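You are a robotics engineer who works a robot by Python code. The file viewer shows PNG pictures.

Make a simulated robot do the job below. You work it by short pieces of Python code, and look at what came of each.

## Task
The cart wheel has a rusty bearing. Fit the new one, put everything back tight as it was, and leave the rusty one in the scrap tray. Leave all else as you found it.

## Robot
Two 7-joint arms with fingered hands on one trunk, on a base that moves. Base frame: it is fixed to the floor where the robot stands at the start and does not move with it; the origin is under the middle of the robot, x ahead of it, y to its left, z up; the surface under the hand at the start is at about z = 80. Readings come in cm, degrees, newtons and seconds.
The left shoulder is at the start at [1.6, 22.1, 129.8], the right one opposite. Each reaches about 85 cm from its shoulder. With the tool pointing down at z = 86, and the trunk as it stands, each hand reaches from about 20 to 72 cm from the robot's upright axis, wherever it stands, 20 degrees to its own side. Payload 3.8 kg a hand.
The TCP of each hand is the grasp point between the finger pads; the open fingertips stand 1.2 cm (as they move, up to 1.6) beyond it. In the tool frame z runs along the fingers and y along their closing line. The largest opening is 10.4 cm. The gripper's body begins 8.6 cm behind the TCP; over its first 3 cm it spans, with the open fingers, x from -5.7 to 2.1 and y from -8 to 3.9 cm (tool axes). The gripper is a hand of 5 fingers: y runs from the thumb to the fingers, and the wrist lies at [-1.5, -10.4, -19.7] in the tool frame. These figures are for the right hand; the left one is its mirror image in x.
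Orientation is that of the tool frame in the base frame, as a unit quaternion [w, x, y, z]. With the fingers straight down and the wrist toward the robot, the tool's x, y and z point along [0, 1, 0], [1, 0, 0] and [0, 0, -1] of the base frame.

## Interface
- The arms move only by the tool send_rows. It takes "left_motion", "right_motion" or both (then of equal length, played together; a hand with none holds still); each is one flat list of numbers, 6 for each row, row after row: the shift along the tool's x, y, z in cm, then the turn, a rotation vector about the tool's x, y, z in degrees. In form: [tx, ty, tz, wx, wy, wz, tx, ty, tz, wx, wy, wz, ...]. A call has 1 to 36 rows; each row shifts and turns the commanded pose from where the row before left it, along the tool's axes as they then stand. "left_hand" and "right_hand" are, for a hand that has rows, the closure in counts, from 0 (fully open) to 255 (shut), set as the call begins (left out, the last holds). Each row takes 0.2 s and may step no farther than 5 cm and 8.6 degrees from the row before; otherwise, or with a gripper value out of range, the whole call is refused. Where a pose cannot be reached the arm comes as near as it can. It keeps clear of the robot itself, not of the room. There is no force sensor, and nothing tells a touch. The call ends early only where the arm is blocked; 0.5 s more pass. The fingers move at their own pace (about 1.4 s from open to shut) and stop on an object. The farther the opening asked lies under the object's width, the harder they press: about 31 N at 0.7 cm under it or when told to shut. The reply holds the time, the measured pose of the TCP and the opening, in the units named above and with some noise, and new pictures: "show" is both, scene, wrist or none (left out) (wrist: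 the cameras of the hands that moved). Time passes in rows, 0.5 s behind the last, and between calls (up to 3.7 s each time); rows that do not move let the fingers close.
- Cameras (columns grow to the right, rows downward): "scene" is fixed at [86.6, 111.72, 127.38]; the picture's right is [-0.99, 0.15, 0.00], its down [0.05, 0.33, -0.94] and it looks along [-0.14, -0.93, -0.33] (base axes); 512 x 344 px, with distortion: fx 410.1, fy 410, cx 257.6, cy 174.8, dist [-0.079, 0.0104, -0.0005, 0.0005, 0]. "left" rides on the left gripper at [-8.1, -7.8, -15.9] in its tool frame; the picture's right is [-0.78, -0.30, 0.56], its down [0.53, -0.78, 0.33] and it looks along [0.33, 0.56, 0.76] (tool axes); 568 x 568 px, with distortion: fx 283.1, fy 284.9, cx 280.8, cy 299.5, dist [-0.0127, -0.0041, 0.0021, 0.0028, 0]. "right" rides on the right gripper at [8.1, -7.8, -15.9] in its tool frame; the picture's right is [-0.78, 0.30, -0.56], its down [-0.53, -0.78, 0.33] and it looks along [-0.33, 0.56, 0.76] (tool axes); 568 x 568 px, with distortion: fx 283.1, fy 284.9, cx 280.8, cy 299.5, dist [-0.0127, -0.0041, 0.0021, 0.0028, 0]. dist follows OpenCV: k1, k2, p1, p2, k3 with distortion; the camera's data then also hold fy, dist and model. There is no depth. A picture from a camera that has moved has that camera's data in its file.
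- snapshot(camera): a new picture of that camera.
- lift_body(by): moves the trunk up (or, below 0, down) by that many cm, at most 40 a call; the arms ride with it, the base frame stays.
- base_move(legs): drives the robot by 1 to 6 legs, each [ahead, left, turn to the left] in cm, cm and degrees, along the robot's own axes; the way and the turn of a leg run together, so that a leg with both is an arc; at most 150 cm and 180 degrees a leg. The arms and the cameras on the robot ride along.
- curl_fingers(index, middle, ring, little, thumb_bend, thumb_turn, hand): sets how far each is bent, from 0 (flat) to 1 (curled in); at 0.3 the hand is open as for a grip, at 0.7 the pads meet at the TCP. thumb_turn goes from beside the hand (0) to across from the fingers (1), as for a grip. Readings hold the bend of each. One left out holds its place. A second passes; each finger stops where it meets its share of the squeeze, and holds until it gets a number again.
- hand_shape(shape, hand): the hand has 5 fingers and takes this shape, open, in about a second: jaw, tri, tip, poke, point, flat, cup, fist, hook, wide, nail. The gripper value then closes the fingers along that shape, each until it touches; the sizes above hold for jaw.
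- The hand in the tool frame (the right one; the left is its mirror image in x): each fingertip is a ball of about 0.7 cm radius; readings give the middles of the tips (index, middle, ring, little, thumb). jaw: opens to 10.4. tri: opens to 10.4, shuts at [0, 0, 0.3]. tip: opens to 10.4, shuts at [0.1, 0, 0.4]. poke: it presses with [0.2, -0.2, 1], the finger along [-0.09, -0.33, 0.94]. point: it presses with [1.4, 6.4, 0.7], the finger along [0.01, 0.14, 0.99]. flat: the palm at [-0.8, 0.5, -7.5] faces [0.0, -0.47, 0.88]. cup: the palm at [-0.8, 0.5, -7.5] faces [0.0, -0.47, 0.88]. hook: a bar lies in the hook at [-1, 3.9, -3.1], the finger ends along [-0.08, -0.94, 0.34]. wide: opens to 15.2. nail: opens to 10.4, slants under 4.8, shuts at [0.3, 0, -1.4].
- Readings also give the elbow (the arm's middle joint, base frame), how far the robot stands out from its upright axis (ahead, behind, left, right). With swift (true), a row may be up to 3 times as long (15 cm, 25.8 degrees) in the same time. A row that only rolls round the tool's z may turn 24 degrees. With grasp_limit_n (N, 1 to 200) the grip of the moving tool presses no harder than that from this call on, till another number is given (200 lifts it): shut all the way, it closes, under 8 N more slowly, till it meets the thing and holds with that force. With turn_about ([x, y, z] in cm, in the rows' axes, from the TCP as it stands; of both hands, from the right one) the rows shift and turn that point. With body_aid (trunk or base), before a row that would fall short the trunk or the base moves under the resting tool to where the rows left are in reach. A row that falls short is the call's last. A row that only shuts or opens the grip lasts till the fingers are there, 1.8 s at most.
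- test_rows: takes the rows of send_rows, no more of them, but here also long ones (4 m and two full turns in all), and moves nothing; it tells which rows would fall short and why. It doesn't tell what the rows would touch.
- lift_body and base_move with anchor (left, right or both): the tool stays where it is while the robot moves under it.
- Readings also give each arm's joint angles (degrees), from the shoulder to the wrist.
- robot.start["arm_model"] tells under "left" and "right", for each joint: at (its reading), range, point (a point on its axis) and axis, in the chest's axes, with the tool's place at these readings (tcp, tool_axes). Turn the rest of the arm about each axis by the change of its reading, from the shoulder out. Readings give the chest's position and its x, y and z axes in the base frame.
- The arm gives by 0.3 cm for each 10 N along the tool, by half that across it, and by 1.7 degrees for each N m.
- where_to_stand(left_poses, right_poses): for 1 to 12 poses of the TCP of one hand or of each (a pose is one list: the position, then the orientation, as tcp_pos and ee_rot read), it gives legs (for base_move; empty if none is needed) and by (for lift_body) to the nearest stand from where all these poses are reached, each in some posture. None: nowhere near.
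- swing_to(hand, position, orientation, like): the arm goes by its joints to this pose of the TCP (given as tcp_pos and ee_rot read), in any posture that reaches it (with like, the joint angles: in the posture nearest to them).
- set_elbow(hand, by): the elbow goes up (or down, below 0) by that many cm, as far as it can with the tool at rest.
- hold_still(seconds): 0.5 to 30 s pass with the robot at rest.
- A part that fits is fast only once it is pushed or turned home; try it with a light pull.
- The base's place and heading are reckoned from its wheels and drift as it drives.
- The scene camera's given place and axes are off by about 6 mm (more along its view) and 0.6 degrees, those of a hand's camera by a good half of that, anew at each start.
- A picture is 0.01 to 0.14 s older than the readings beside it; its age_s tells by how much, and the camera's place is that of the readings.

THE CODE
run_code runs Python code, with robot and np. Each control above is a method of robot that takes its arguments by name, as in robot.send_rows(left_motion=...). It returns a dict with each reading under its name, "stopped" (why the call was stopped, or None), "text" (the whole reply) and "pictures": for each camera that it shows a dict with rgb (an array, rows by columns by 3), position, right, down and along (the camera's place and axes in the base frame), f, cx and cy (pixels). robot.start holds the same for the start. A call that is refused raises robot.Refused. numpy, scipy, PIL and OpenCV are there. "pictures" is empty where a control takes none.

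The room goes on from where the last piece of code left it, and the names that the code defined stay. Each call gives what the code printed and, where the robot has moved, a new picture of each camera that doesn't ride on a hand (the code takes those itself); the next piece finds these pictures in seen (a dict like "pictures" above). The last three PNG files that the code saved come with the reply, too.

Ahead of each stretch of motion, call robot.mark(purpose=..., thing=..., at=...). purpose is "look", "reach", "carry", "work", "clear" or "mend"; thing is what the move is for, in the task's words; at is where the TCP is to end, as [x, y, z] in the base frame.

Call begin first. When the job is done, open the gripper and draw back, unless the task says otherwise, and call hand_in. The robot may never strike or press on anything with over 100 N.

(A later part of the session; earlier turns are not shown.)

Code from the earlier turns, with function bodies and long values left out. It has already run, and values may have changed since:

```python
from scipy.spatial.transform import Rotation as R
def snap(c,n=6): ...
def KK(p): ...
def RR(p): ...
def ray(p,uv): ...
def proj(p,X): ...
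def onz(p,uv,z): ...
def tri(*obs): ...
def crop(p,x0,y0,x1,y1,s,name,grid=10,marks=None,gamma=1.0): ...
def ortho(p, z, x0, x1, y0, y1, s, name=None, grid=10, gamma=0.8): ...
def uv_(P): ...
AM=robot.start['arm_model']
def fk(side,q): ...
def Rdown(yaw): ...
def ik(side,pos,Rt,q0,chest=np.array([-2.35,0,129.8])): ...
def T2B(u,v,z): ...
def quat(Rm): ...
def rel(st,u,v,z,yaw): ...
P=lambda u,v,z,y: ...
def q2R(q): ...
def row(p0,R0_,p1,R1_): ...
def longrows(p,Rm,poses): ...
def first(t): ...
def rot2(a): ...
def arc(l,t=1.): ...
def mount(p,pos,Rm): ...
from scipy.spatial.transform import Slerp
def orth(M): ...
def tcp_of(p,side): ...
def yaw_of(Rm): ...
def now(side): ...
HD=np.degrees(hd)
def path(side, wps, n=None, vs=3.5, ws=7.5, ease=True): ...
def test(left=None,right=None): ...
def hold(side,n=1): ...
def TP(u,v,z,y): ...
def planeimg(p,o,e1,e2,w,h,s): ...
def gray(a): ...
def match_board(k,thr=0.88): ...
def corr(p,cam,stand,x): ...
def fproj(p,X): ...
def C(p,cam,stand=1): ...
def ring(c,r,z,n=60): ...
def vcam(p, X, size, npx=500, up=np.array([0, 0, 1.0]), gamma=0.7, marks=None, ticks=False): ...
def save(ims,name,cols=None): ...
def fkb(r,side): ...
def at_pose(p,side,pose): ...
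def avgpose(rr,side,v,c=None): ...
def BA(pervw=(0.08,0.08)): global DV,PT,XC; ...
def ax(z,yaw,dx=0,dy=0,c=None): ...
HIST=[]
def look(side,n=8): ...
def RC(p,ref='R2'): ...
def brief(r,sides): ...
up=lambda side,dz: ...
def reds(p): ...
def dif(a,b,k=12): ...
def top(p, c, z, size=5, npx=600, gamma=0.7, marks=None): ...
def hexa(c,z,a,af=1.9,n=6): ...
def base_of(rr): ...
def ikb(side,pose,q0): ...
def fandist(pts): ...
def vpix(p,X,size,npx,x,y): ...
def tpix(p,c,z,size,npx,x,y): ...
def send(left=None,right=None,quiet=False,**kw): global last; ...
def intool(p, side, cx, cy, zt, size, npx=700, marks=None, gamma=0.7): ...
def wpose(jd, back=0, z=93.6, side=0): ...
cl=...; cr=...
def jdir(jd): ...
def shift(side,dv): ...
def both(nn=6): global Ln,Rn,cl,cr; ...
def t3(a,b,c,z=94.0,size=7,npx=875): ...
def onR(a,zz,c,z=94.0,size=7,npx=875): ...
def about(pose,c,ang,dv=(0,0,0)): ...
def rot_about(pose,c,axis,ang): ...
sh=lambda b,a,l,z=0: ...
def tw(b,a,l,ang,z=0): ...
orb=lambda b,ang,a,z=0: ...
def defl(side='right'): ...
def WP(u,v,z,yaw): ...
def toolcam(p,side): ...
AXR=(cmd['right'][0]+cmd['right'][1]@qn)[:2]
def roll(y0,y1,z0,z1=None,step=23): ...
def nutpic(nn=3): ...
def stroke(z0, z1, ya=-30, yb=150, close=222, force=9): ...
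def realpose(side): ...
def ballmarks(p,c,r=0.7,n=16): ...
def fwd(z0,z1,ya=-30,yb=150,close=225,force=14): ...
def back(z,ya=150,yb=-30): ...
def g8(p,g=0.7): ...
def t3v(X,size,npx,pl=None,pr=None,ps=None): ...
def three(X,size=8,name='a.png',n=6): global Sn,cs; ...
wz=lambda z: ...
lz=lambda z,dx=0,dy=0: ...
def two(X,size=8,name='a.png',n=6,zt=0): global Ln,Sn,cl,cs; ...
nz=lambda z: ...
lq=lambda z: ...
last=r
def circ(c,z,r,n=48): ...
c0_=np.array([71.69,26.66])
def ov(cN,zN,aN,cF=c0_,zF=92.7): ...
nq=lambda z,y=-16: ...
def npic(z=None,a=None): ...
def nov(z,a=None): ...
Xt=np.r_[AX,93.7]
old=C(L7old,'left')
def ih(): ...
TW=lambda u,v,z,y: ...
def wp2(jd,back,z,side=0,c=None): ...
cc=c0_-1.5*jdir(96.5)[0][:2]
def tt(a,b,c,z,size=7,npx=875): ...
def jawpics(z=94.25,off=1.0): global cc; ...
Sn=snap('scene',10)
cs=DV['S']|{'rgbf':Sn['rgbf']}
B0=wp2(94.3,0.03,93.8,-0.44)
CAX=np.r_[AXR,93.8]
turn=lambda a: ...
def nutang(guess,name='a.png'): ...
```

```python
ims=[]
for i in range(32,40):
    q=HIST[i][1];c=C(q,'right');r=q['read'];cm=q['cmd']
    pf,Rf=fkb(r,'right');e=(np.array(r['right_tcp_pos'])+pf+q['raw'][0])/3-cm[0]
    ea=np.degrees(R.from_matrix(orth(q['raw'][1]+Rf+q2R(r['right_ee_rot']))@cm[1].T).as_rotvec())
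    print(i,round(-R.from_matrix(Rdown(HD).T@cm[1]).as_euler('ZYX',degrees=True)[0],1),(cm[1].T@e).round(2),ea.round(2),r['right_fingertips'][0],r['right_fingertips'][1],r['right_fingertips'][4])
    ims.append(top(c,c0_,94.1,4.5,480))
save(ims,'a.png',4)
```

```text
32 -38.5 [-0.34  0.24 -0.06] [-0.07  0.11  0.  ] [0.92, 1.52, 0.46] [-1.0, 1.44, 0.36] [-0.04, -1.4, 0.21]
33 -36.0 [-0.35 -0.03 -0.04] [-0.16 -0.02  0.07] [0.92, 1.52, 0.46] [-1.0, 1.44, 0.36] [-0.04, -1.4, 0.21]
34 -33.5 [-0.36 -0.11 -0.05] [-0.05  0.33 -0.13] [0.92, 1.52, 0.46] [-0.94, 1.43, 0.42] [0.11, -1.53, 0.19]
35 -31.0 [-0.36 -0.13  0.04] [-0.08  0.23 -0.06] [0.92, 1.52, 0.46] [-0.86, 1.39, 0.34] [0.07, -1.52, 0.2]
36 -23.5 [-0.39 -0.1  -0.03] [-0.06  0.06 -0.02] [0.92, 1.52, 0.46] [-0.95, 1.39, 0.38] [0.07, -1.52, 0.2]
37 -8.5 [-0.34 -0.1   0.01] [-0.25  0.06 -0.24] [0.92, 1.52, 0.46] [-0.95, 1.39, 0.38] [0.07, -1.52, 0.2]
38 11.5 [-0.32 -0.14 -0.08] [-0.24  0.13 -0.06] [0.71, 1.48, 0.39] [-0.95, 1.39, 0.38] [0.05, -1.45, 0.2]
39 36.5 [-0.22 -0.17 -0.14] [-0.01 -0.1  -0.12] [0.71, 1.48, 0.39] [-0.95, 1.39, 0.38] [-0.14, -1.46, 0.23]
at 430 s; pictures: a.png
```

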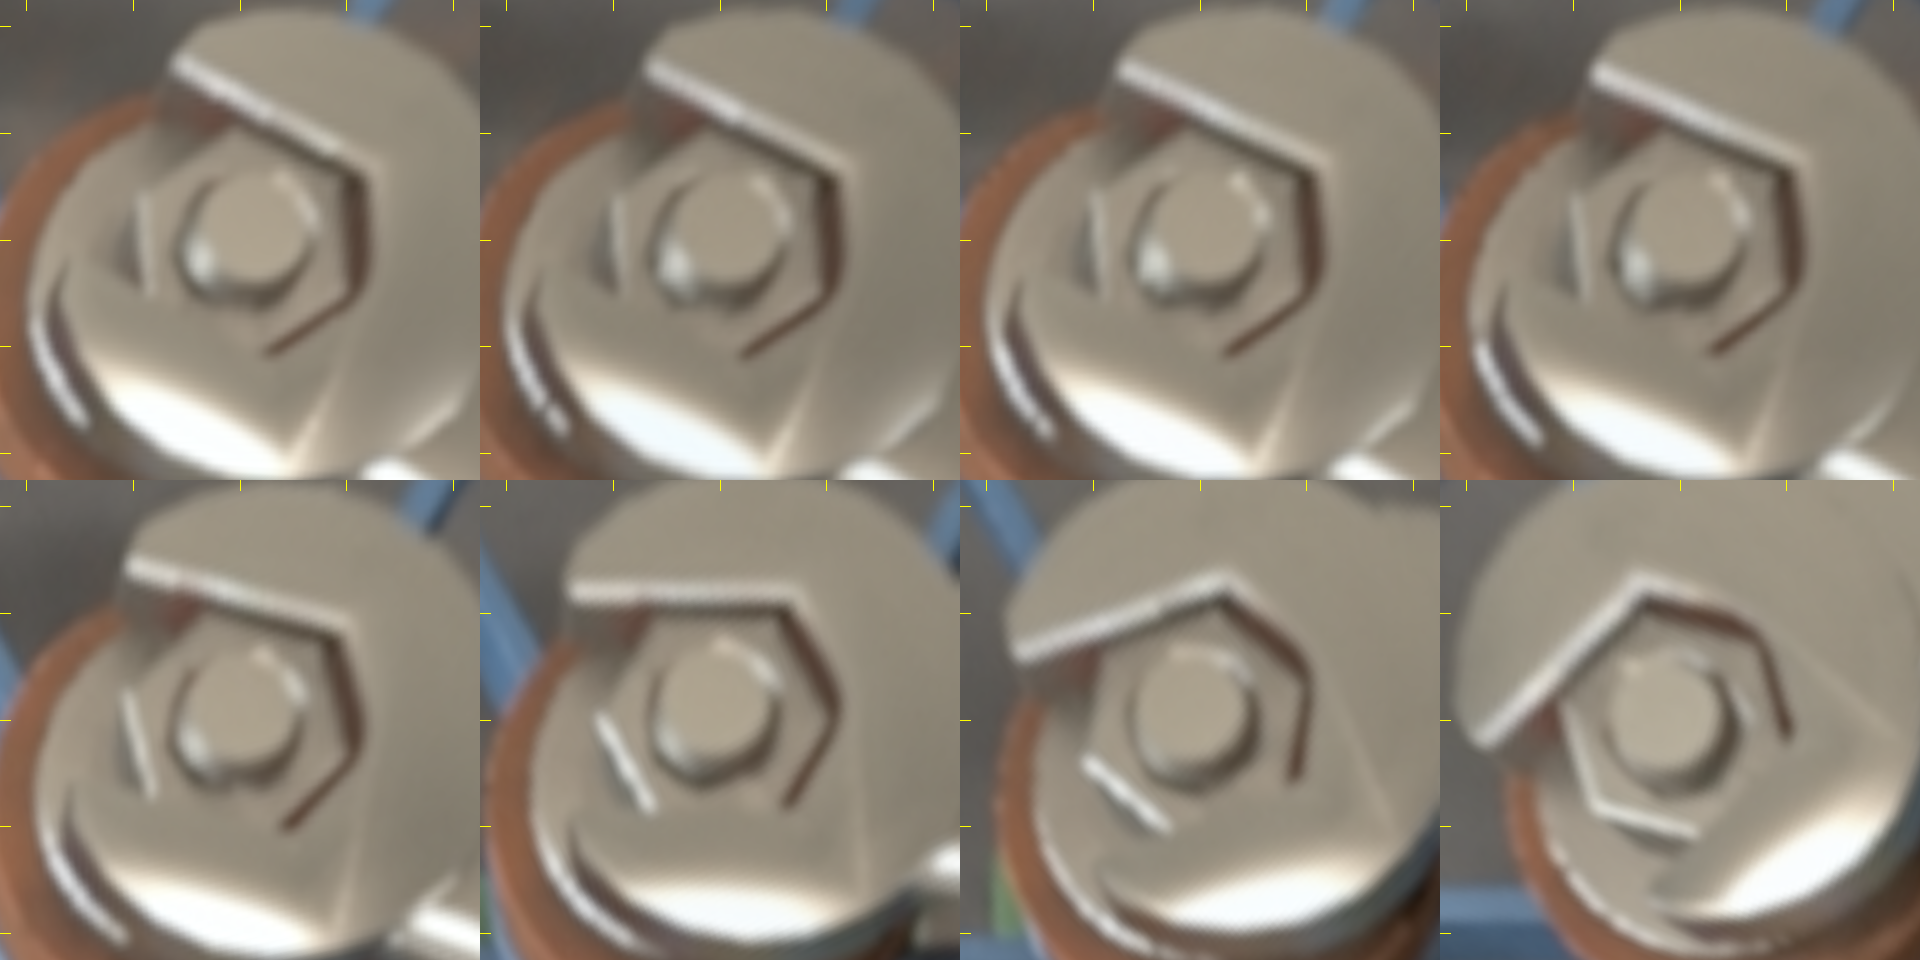

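```python
print(test(right=[turn(a) for a in(38,42,46,50,55,60,65,70)]))
print(AM['right']['range'])
send(right=[turn(a) for a in(37,40,41.5)]);print(defl())
nutang(0)
```

```text
right hand would fall short: row 8 (row 8: joint 2, 6 at its end (1 is at the shoulder); short by 0.3 cm and 1.0 degrees; the last pose is in reach with the trunk moved by -20.0 cm; with body_aid the robot looks for a place from which the rows are in reach)
[[-66.0, 170.0], [-23.0, 147.0], [-147.0, 147.0], [2.0, 144.0], [-164.0, 164.0], [-115.0, 115.0], [-172.0, 172.0]]
right t 430.6 cmd [62.62 25.54 93.8 ] yaw -51.4 w 1.53 q [72.9, -8.5, -103.6, 89.5, 50.1, -115.4, 146.9] stop None
   read [-0.32 -0.18  0.27] [-0.29 -0.06  0.52] fk [-0.42  0.02  0.28] [-0.13  0.04  0.5 ] cam [-0.35 -0.18  0.22] [-0.09  0.06  0.57] chest [27.99, 40.0, 129.47]
   tips [[0.87, 1.49, 0.36], [-0.87, 1.47, 0.42], [-2.51, -0.45, -6.5], [-3.7, -0.54, -7.13], [0.05, -1.44, 0.19]]
(array([-0.37,  0.1 , -0.25]), array([-0.17,  0.01, -0.53]))
at 431 s; pictures: scene, a.png
```

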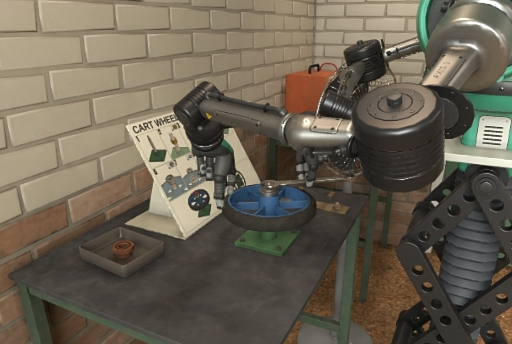

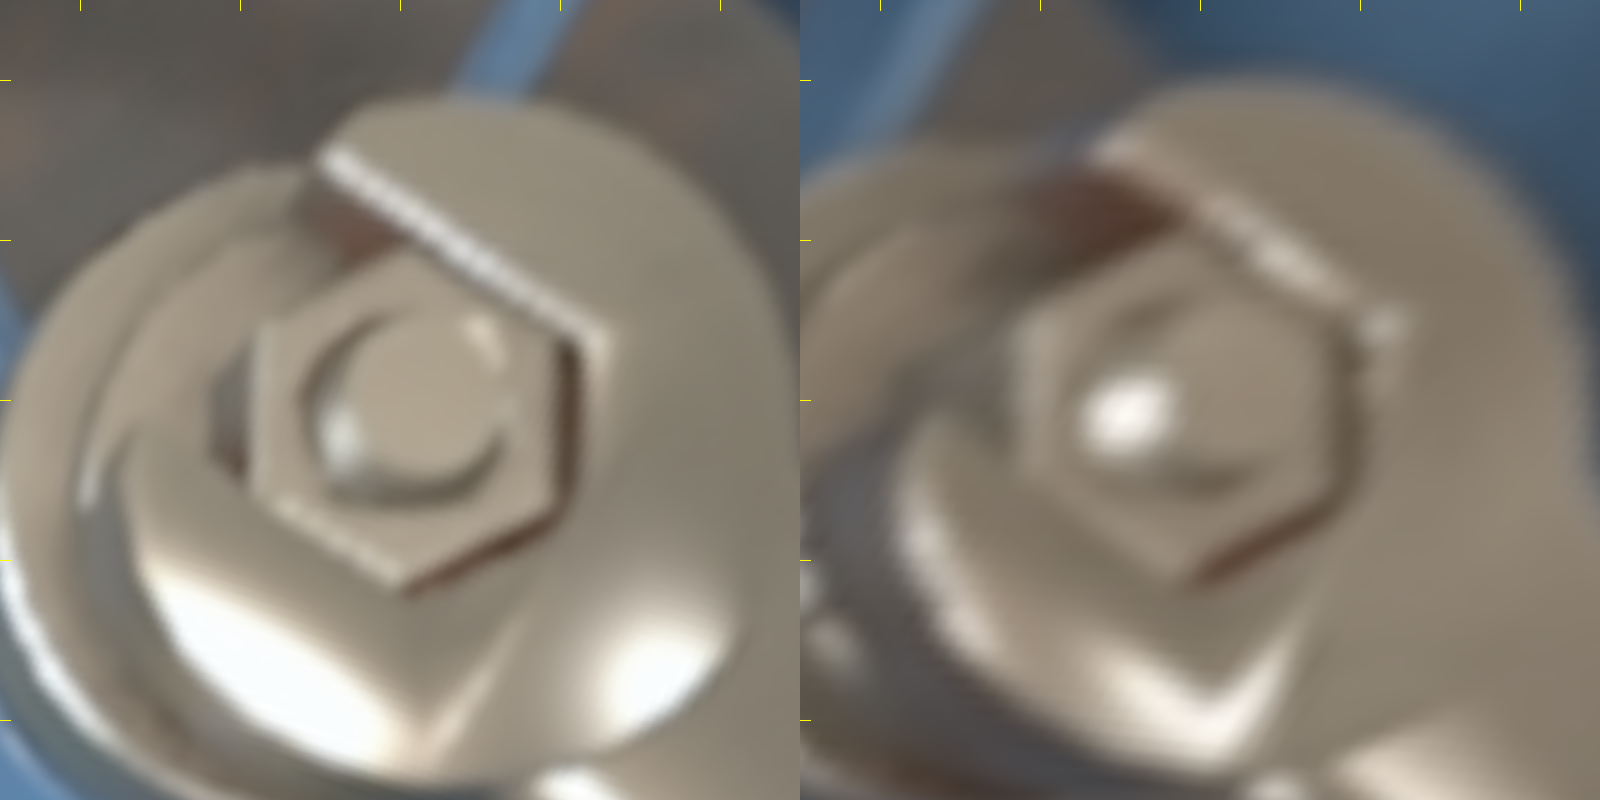

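```python
def jawang(c,guess):
    im=top(c,c0_,94.1,5,800).astype(float).mean(2)
    best=None
    # the bright chamfer on the far jaw: fit a line through its brightest points
    a=np.radians(guess);dv=np.array([-np.sin(a),-np.cos(a)]);nv=np.array([-dv[1],dv[0]]) # picture axes: x right, y down
    if nv[1]>0: nv=-nv
    P_=[]
    from scipy.ndimage import map_coordinates
    for s in np.arange(-70,190,10):
        t=np.arange(110,215);xy=np.array([410,410])+s*dv+t[:,None]*nv
        v=map_coordinates(im,[xy[:,1],xy[:,0]],order=1);w=np.clip(v-(v.max()-18),0,None);P_.append((s,(t*w).sum()/w.sum()))
    P_=np.array(P_);k,b=np.polyfit(P_[:,0],P_[:,1],1);return guess-np.degrees(np.arctan(k)),np.std(P_[:,1]-k*P_[:,0]-b)
for i,g in((-4,94),(-3,75),(-2,63),(-1,56)):
    q=HIST[i][1];print(q['read']['time_s'],np.round(jawang(C(q,'right'),g),2))
```

```text
426.7 [94.88  3.53]
428.2 [75.63  0.67]
429.5 [63.14  0.51]
430.6 [54.76  3.95]
at 431 s; pictures: none, as the robot has not moved
```

```python
def jawang(c,guess):
    from scipy.ndimage import map_coordinates
    im=top(c,c0_,94.1,5,800).astype(float).mean(2)
    a=np.radians(guess);dv=np.array([-np.sin(a),-np.cos(a)]);nv=np.array([-dv[1],dv[0]])
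    if nv[1]>0: nv=-nv
    P_=[]
    for s in np.arange(-70,170,8):
        t=np.arange(130,200);xy=np.array([410,410])+s*dv+t[:,None]*nv
        v=map_coordinates(im,[xy[:,1],xy[:,0]],order=1);w=np.clip(v-(v.max()-15),0,None);P_.append((s,(t*w).sum()/w.sum()))
    P_=np.array(P_);m=np.ones(len(P_),bool)
    for it in range(4):
        k,b=np.polyfit(P_[m,0],P_[m,1],1);e=P_[:,1]-k*P_[:,0]-b;m=np.abs(e)<max(1.0,1.5*np.std(e[m]))
    return guess-np.degrees(np.arctan(k)),np.std(e[m])
for i,g in((-4,94),(-3,75),(-2,63),(-1,56)):
    q=HIST[i][1];print(q['read']['time_s'],np.round(jawang(C(q,'right'),g),2))
A=41.5;prev=56
for k in range(4):
    A+=5
    send(right=[turn(A-2.5),turn(A)],quiet=True);both(8)
    ja,sd=jawang(cr,prev-4);lag=ja-(94.3-A);print(A,round(ja,1),round(sd,2),'lag',round(lag,1),defl(),last['right_grip_width']);prev=ja
    if lag>4.7 or sd>2.5: break
nutang(0)
```

```text
426.7 [95.3   0.45]
428.2 [75.88  0.46]
429.5 [63.35  0.29]
430.6 [55.36  0.47]
46.5 50.7 0.51 lag 2.9 (array([-0.33,  0.17, -0.4 ]), array([-0.13, -0.18, -0.45])) 1.54
51.5 45.7 0.35 lag 2.9 (array([-0.33,  0.1 , -0.32]), array([-0.18, -0.21, -0.73])) 1.54
56.5 41.8 0.48 lag 4.0 (array([-0.42,  0.28, -0.48]), array([-0.21,  0.09, -0.37])) 1.54
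61.5 36.9 0.55 lag 4.1 (array([-0.34,  0.29, -0.54]), array([-0.33,  0.2 , -0.58])) 1.53
at 434 s; pictures: scene, a.png
```

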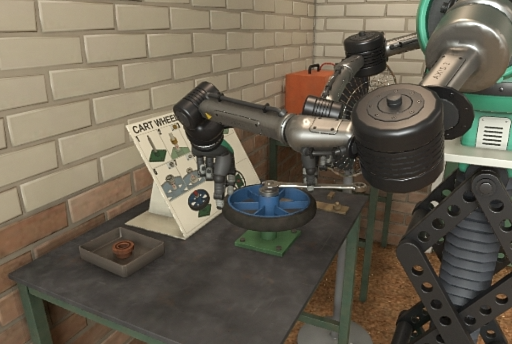

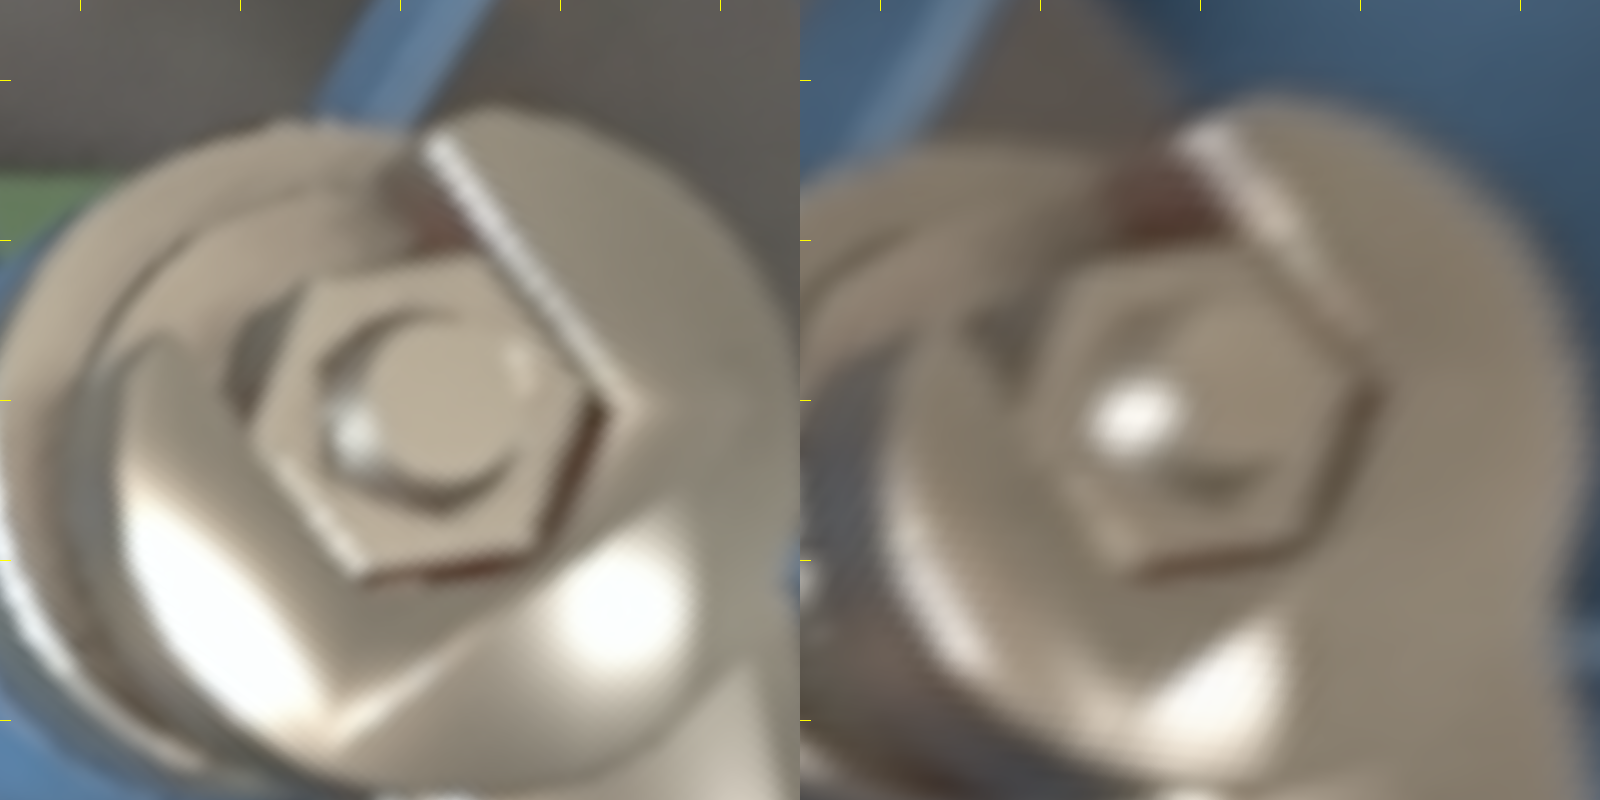

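```python
print(last['right_joint angles'],test(right=[turn(63.5),turn(65.5)]))
A=65.5
send(right=[turn(63.5),turn(A)],quiet=True);both(8)
ja,sd=jawang(cr,prev-3);lag=ja-(94.3-A);print(A,round(ja,1),round(sd,2),'lag',round(lag,1),defl(),last['right_grip_width'],last['right_joint angles'],last['right_fingertips']);prev=ja
nutang(0)
save([intool(C(q,'right'),'right',4.5,0,0.2,14,640) for q in[HIST[-9][1] ,HIST[-5][1],HIST[-1][1]]],'b.png')
print([q['read']['time_s'] for s,q in HIST[-12:]])
```

```text
[77.0, -20.0, -106.8, 73.9, 69.0, -115.5, 164.2] every row is in reach
65.5 32.6 0.48 lag 3.8 (array([-0.38,  0.14, -0.45]), array([-0.26,  0.07, -0.72])) 1.53 [76.7, -22.3, -107.0, 70.0, 71.5, -115.6, 166.4] [[0.94, 1.42, 0.34], [-0.89, 1.49, 0.35], [-2.51, -0.45, -6.5], [-3.7, -0.54, -7.13], [0.05, -1.44, 0.19]]
[425.5, 426.7, 428.2, 429.5, 430.6, 431.5, 432.3, 433.2, 434.1, 434.1, 434.9, 434.9]
at 435 s; pictures: scene, a.png, b.png
```

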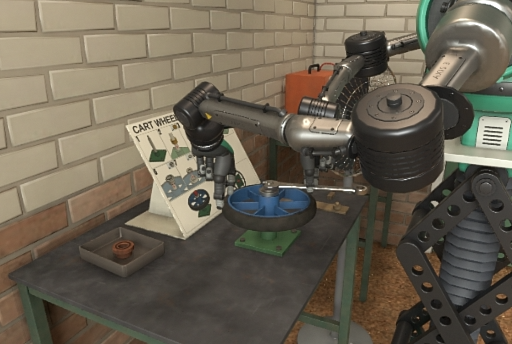

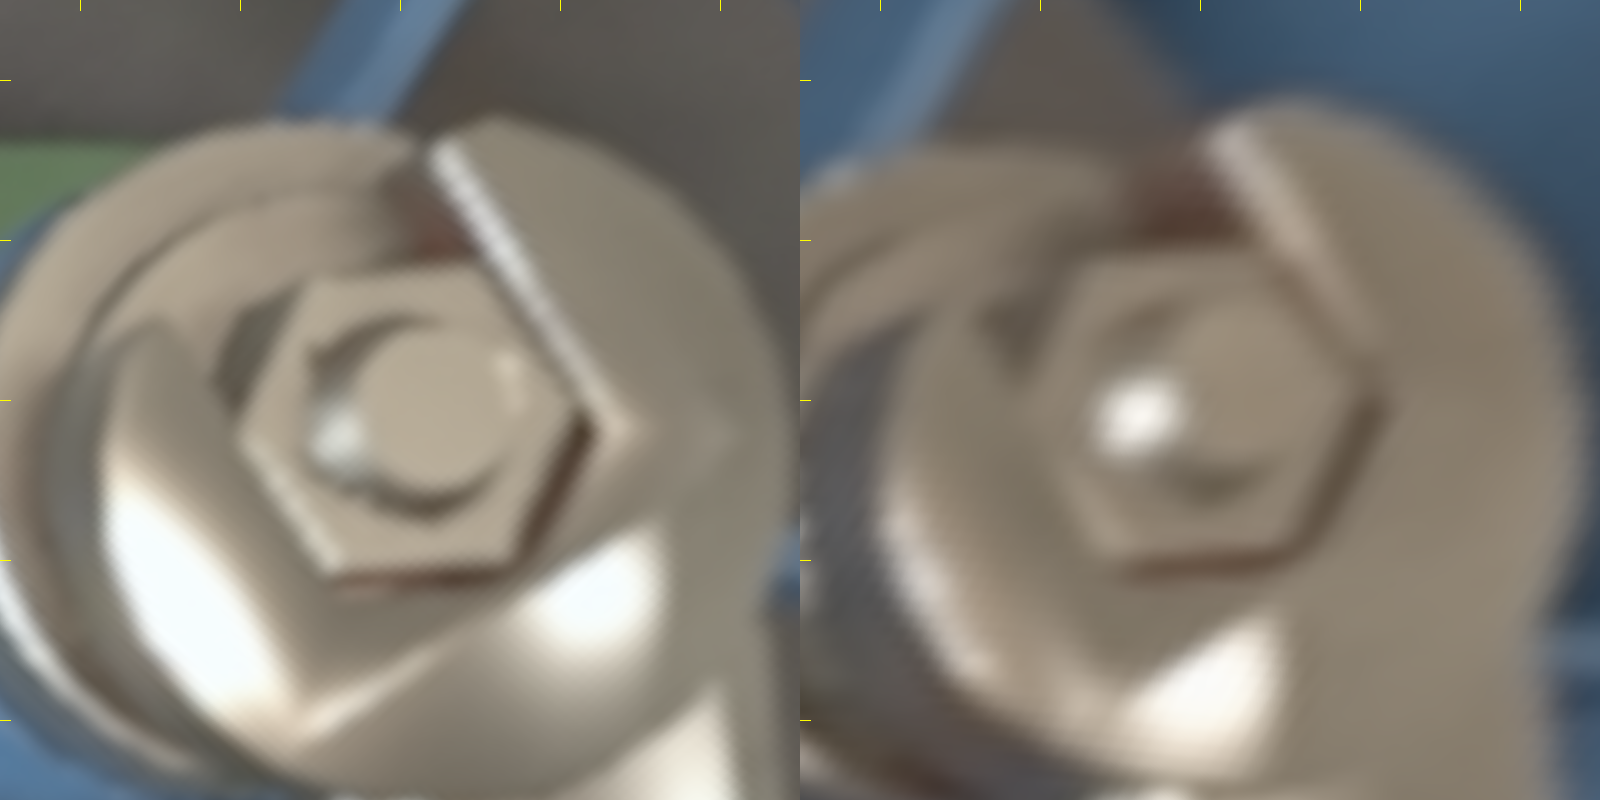

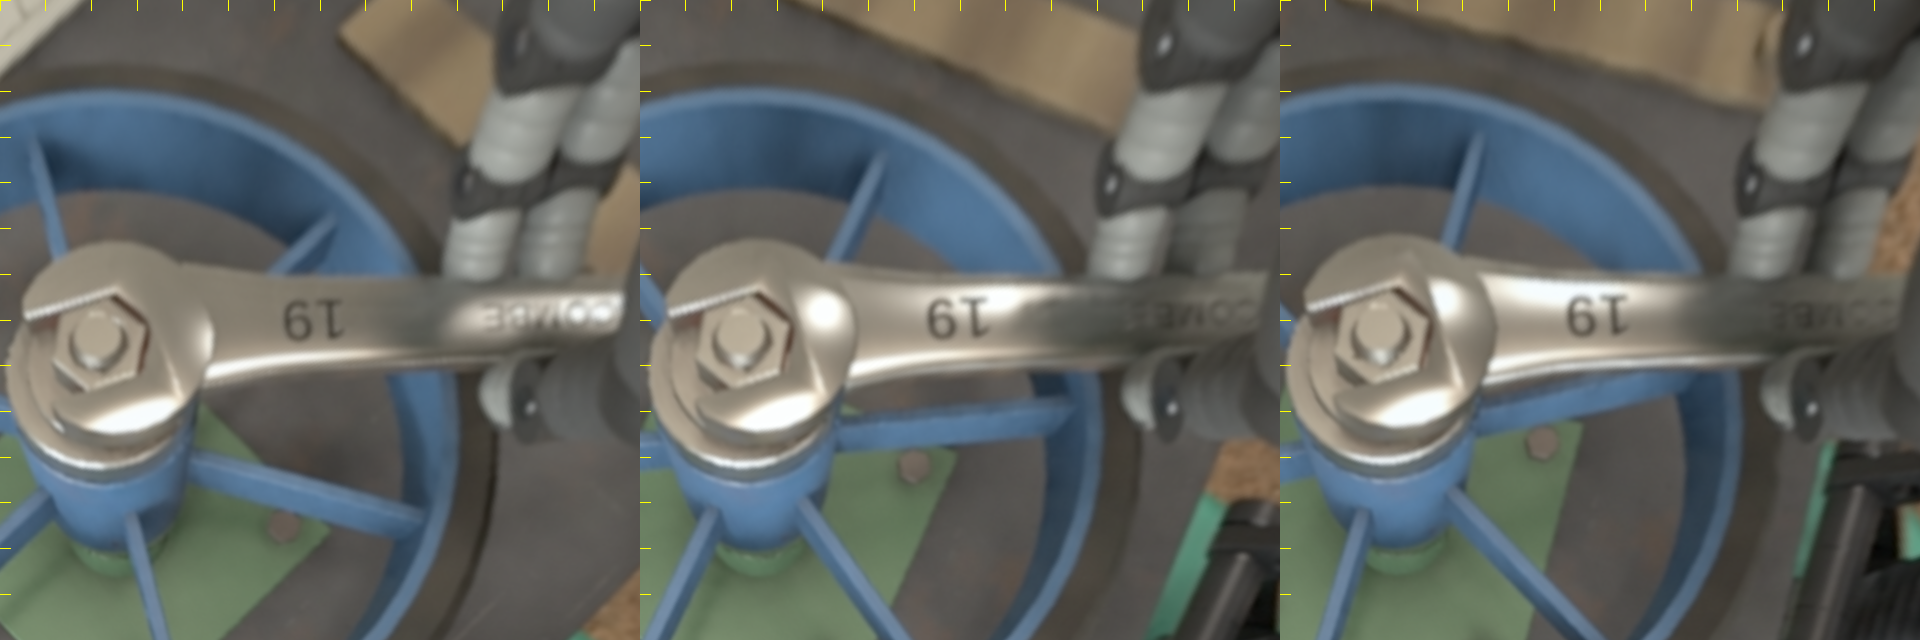

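```python
Bx=turn(63);d2,n2=jdir(34)
off=lambda b,a,z=0:(b[0]-a*d2+[0,0,z],b[1])
p=[turn(64),Bx,off(Bx,0.5),off(Bx,1.2,0.05),off(Bx,2.0,0.15),off(Bx,2.7,0.25)]
E1=p[-1];tgt=wp2(93.3,2.6,94.1,-0.44)
for t in np.linspace(0,1,10)[1:]:
    a_=rot_about(E1,CAX,[0,0,1],62*t);b_=rot_about(tgt,CAX,[0,0,1],-62*(1-t))
    p.append(((1-t)*a_[0]+t*b_[0],Slerp([0,1],R.from_matrix([a_[1],b_[1]]))(t).as_matrix()))
print(test(right=p))
```

```text
every row is in reach
at 435 s; pictures: scene
```

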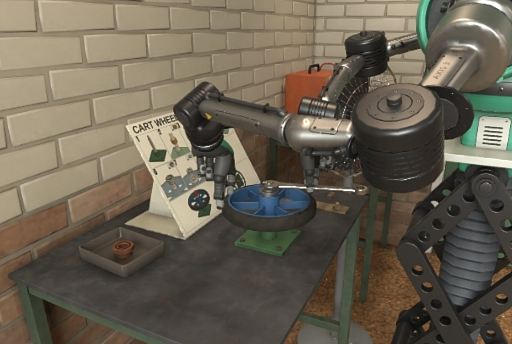

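```python
robot.mark(purpose='work',thing='nut',at=tgt[0].tolist())
send(right=p[:6]);print(defl())
both(6);save([top(cr,c0_-1.2*d2[:2],94.2,8,800),top(cl,c0_-1.2*d2[:2],94.2,8,800)],'a.png')
```

```text
right t 436.6 cmd [60.13 28.94 94.05] yaw -72.9 w 1.59 q [77.8, -18.0, -107.7, 80.0, 72.9, -115.8, 170.5] stop None
   read [-0.26 -0.05  0.15] [-0.08  0.18  0.27] fk [-0.42  0.02  0.29] [-0.11  0.16  0.3 ] cam [-0.31  0.    0.22] [-0.14  0.17  0.4 ] chest [27.93, 40.06, 129.55]
   tips [[0.84, 1.47, 0.42], [-0.91, 1.31, 0.31], [-2.51, -0.45, -6.5], [-3.7, -0.54, -7.13], [0.14, -1.5, 0.33]]
(array([-0.31,  0.12, -0.21]), array([-0.15, -0.11, -0.33]))
at 437 s; pictures: scene, a.png
```

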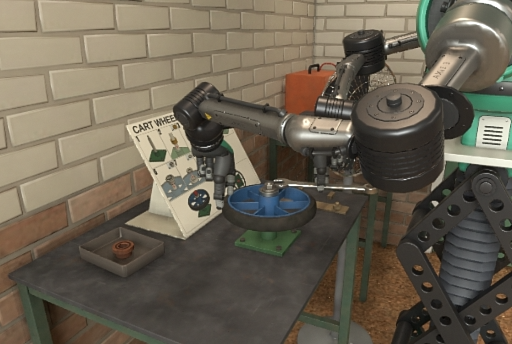

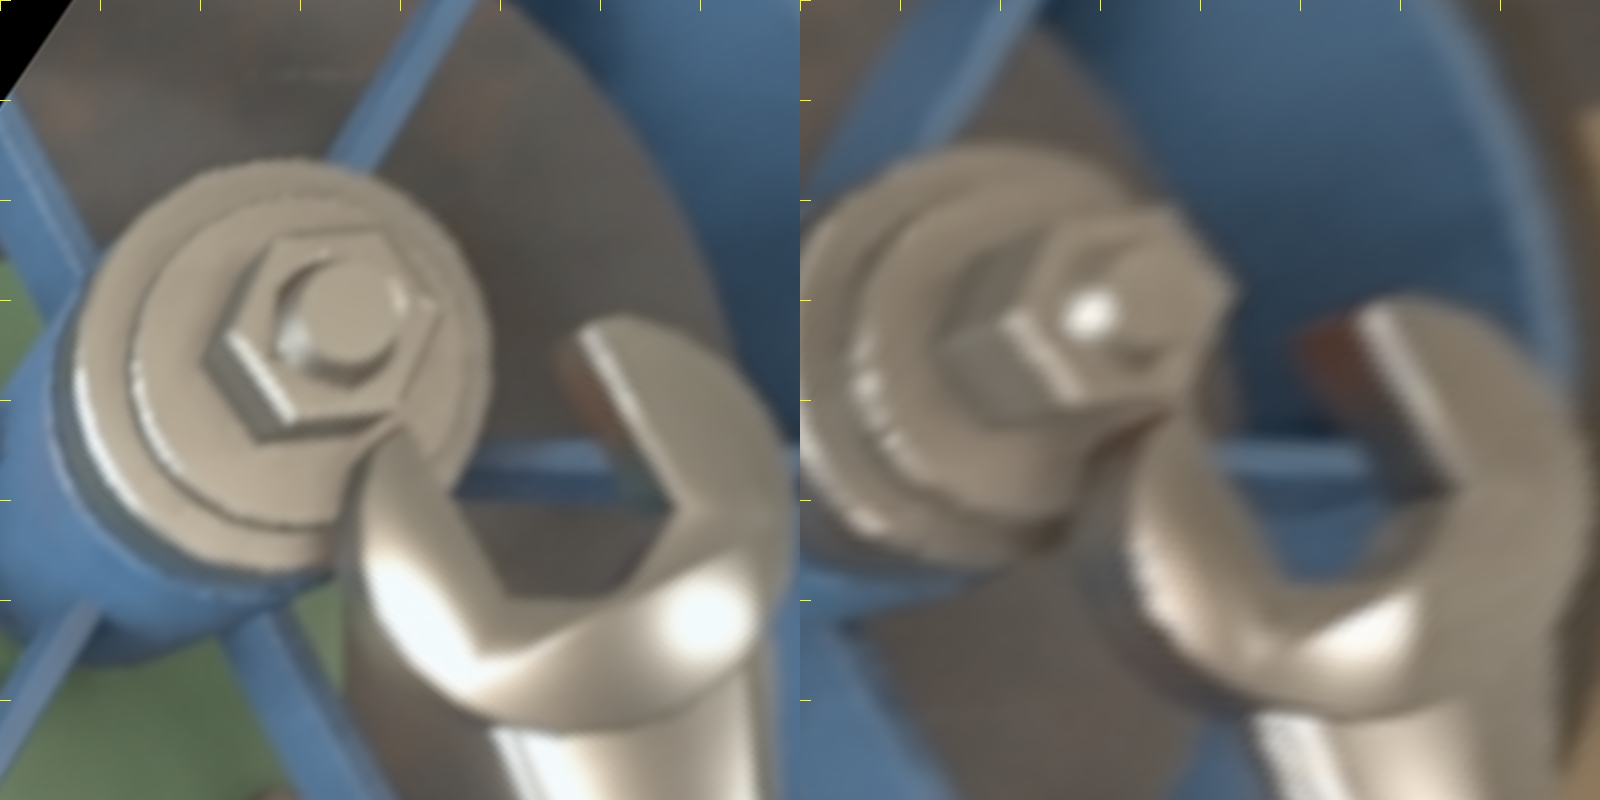

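```python
E1=off(Bx,3.1,0.3);tgt=wp2(95.0,2.7,94.1,-0.25);p=[E1]
for t in [0.06,0.17,0.29,0.41,0.53,0.65,0.77,0.88,0.96,1.0]:
    a_=rot_about(E1,CAX,[0,0,1],63.7*t);b_=rot_about(tgt,CAX,[0,0,1],-63.7*(1-t))
    p.append(((1-t)*a_[0]+t*b_[0],Slerp([0,1],R.from_matrix([a_[1],b_[1]]))(t).as_matrix()))
p.append(wp2(95.0,2.45,94.05,-0.25))
print(test(right=p));send(right=p);print(defl())
jawpics()
save([vcam(cl,Xt,4,800,ticks=True,gamma=0.6),vcam(old,Xt,4,800,ticks=True,gamma=0.6)],'b.png')
```

```text
every row is in reach
right t 439.6 cmd [64.38 17.76 94.05] yaw -9.2 w 1.48 q [89.1, 12.5, -115.8, 110.3, 38.7, -83.1, 117.9] stop None
   read [-0.04  0.04  0.45] [-0.29  0.22 -0.06] fk [-0.33  0.03  0.34] [-0.25  0.2   0.04] cam [-0.16 -0.01  0.24] [-0.28  0.17  0.13] chest [27.94, 40.07, 129.5]
   tips [[0.89, 1.57, 0.41], [-0.96, 1.4, 0.45], [-2.51, -0.45, -6.5], [-3.7, -0.54, -7.13], [0.01, -1.5, 0.28]]
(array([-0.11, -0.12, -0.35]), array([-0.05, -0.33, -0.06]))
at 440 s; pictures: scene, a.png, b.png
```

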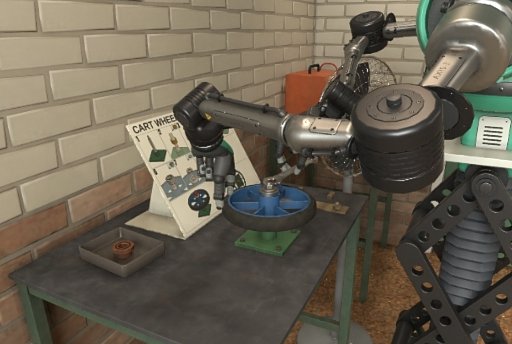

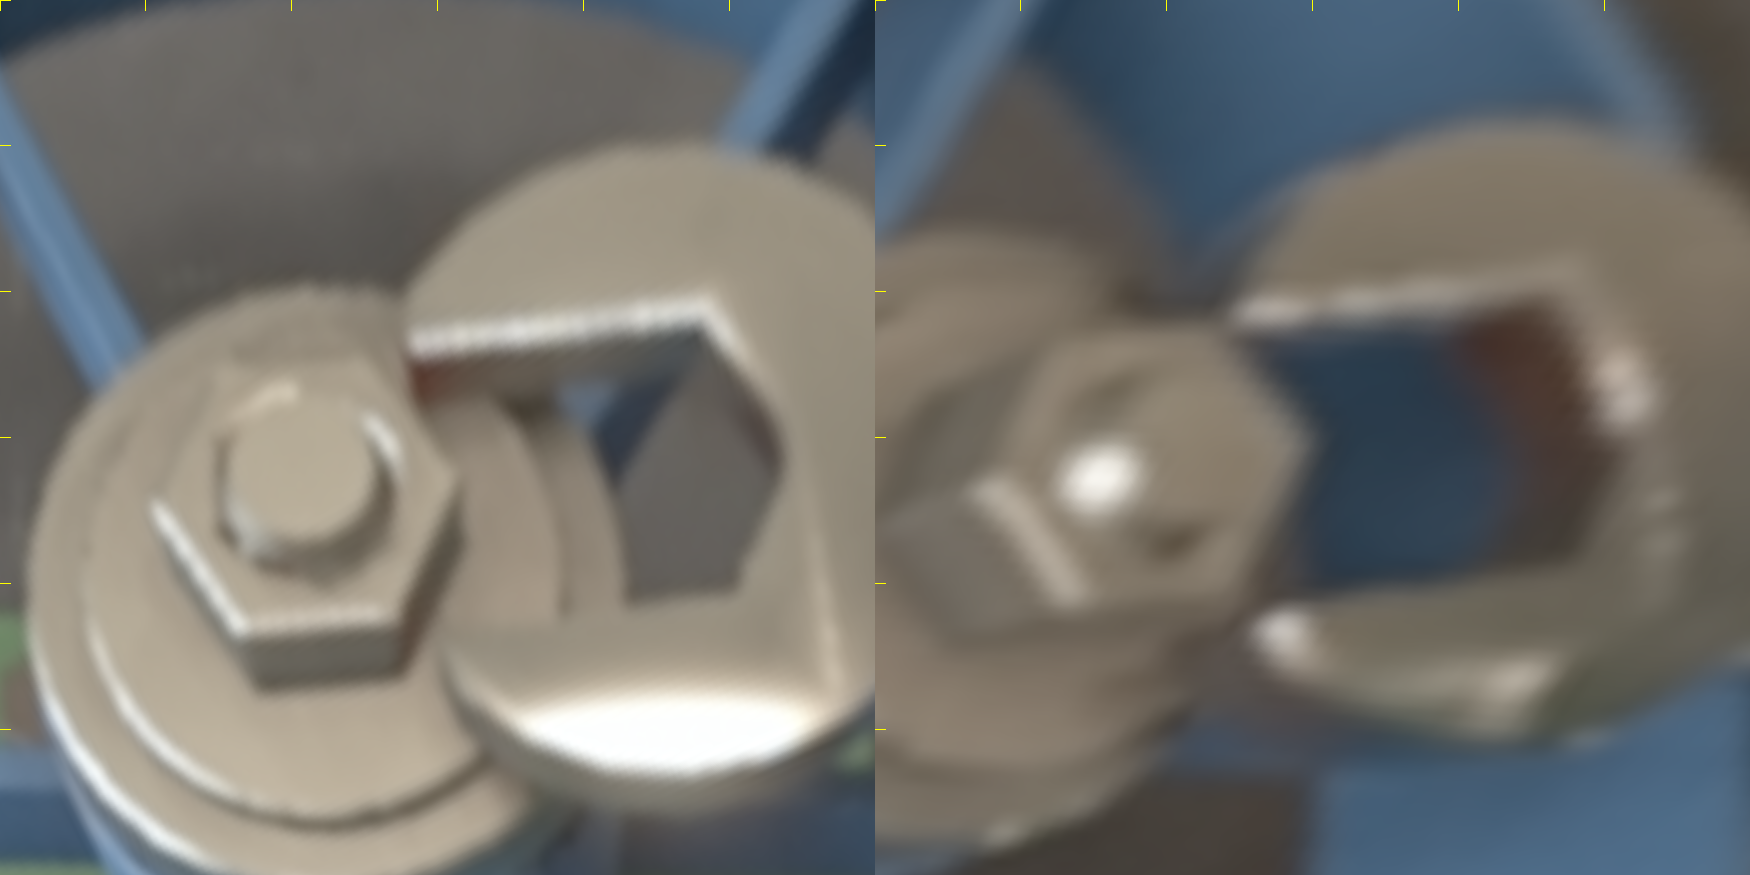

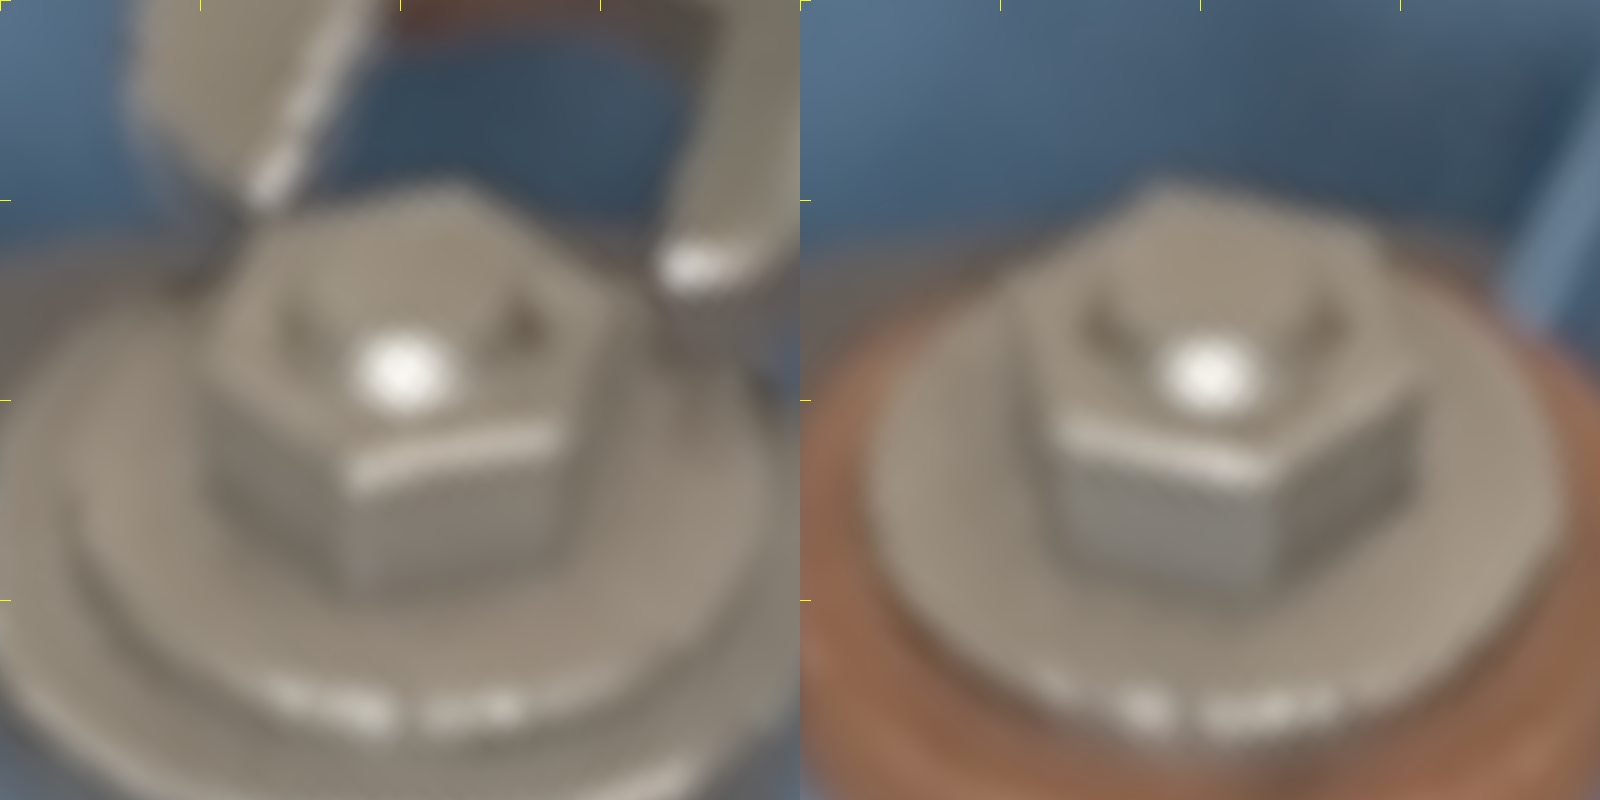

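```python
send(right=[wp2(94.0,b,94.05,-0.27) for b in(2.4,2.1,1.8,1.45)]);print(defl())
jawpics()
```

```text
right t 440.9 cmd [64.74 18.74 94.05] yaw -10.2 w 1.62 q [88.3, 10.5, -114.9, 109.1, 39.2, -84.5, 118.4] stop None
   read [-0.14  0.11  0.49] [-0.12  0.15  0.44] fk [-0.36  0.16  0.41] [-0.21  0.14  0.54] cam [-0.31  0.06  0.43] [-0.22  0.25  0.56] chest [27.93, 40.06, 129.5]
   tips [[0.89, 1.57, 0.41], [-0.83, 1.42, 0.33], [-2.51, -0.45, -6.5], [-3.7, -0.54, -7.13], [0.03, -1.46, 0.21]]
(array([-0.11, -0.24, -0.46]), array([-0.  , -0.22, -0.53]))
at 441 s; pictures: scene, a.png
```

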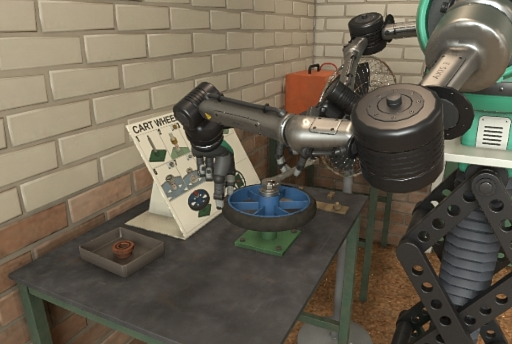

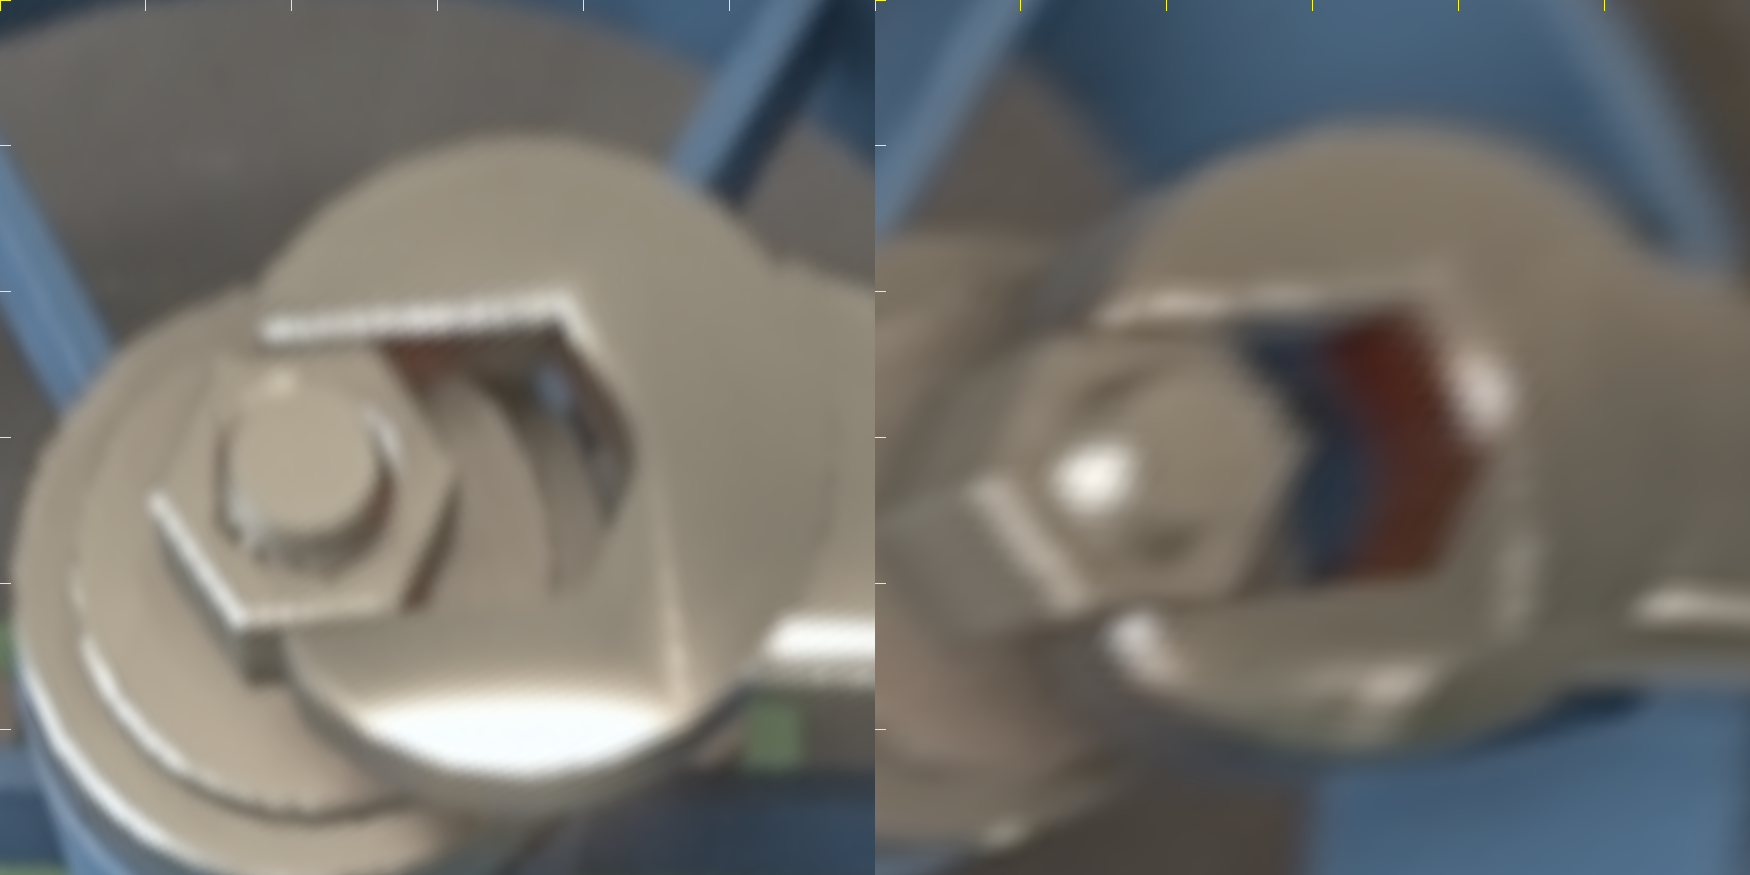

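```python
send(right=[wp2(94.0,1.1,94.0,-0.27),wp2(94.0,0.7,93.92,-0.27),wp2(94.0,0.4,93.87,-0.27),wp2(94.0,0.2,93.85,-0.27)],quiet=True);both(8)
ja0,sd=jawang(cr,94.5);print('seated',ja0,sd,defl())
B0=wp2(94.0,0.2,93.85,-0.27);A=0;prev=ja0;ims=[top(cr,c0_,94.1,4.5,480)]
for st in(6,6,6,6,6):
    A+=st
    send(right=[turn(A-st/2),turn(A)],quiet=True);both(8)
    ja,sd=jawang(cr,prev-st+1.5);lag=ja-(ja0-A);print(A,round(ja,1),round(sd,2),'lag',round(lag,1),defl(),last['right_grip_width']);prev=ja
    ims.append(top(cr,c0_,94.1,4.5,480))
    if lag>4.7 or sd>2.5: break
save(ims,'a.png',3)
```

```text
seated 93.90033641523154 0.5314984173919014 (array([-0.16, -0.28, -0.43]), array([-0.02, -0.19, -0.52]))
6 91.3 0.61 lag 3.4 (array([-0.16,  0.09, -0.43]), array([-0.26, -0.1 , -0.21])) 1.57
12 84.6 0.64 lag 2.7 (array([-0.14,  0.07, -0.5 ]), array([-0.32,  0.12, -0.35])) 1.57
18 79.2 0.54 lag 3.3 (array([-0.16,  0.22, -0.38]), array([-0.32, -0.06, -0.43])) 1.55
24 74.0 0.55 lag 4.1 (array([-0.15,  0.23, -0.38]), array([-0.23,  0.26, -0.46])) 1.52
30 68.0 0.44 lag 4.1 (array([-0.22,  0.16, -0.37]), array([-0.1 , -0.11, -0.08])) 1.61
at 447 s; pictures: scene, a.png
```

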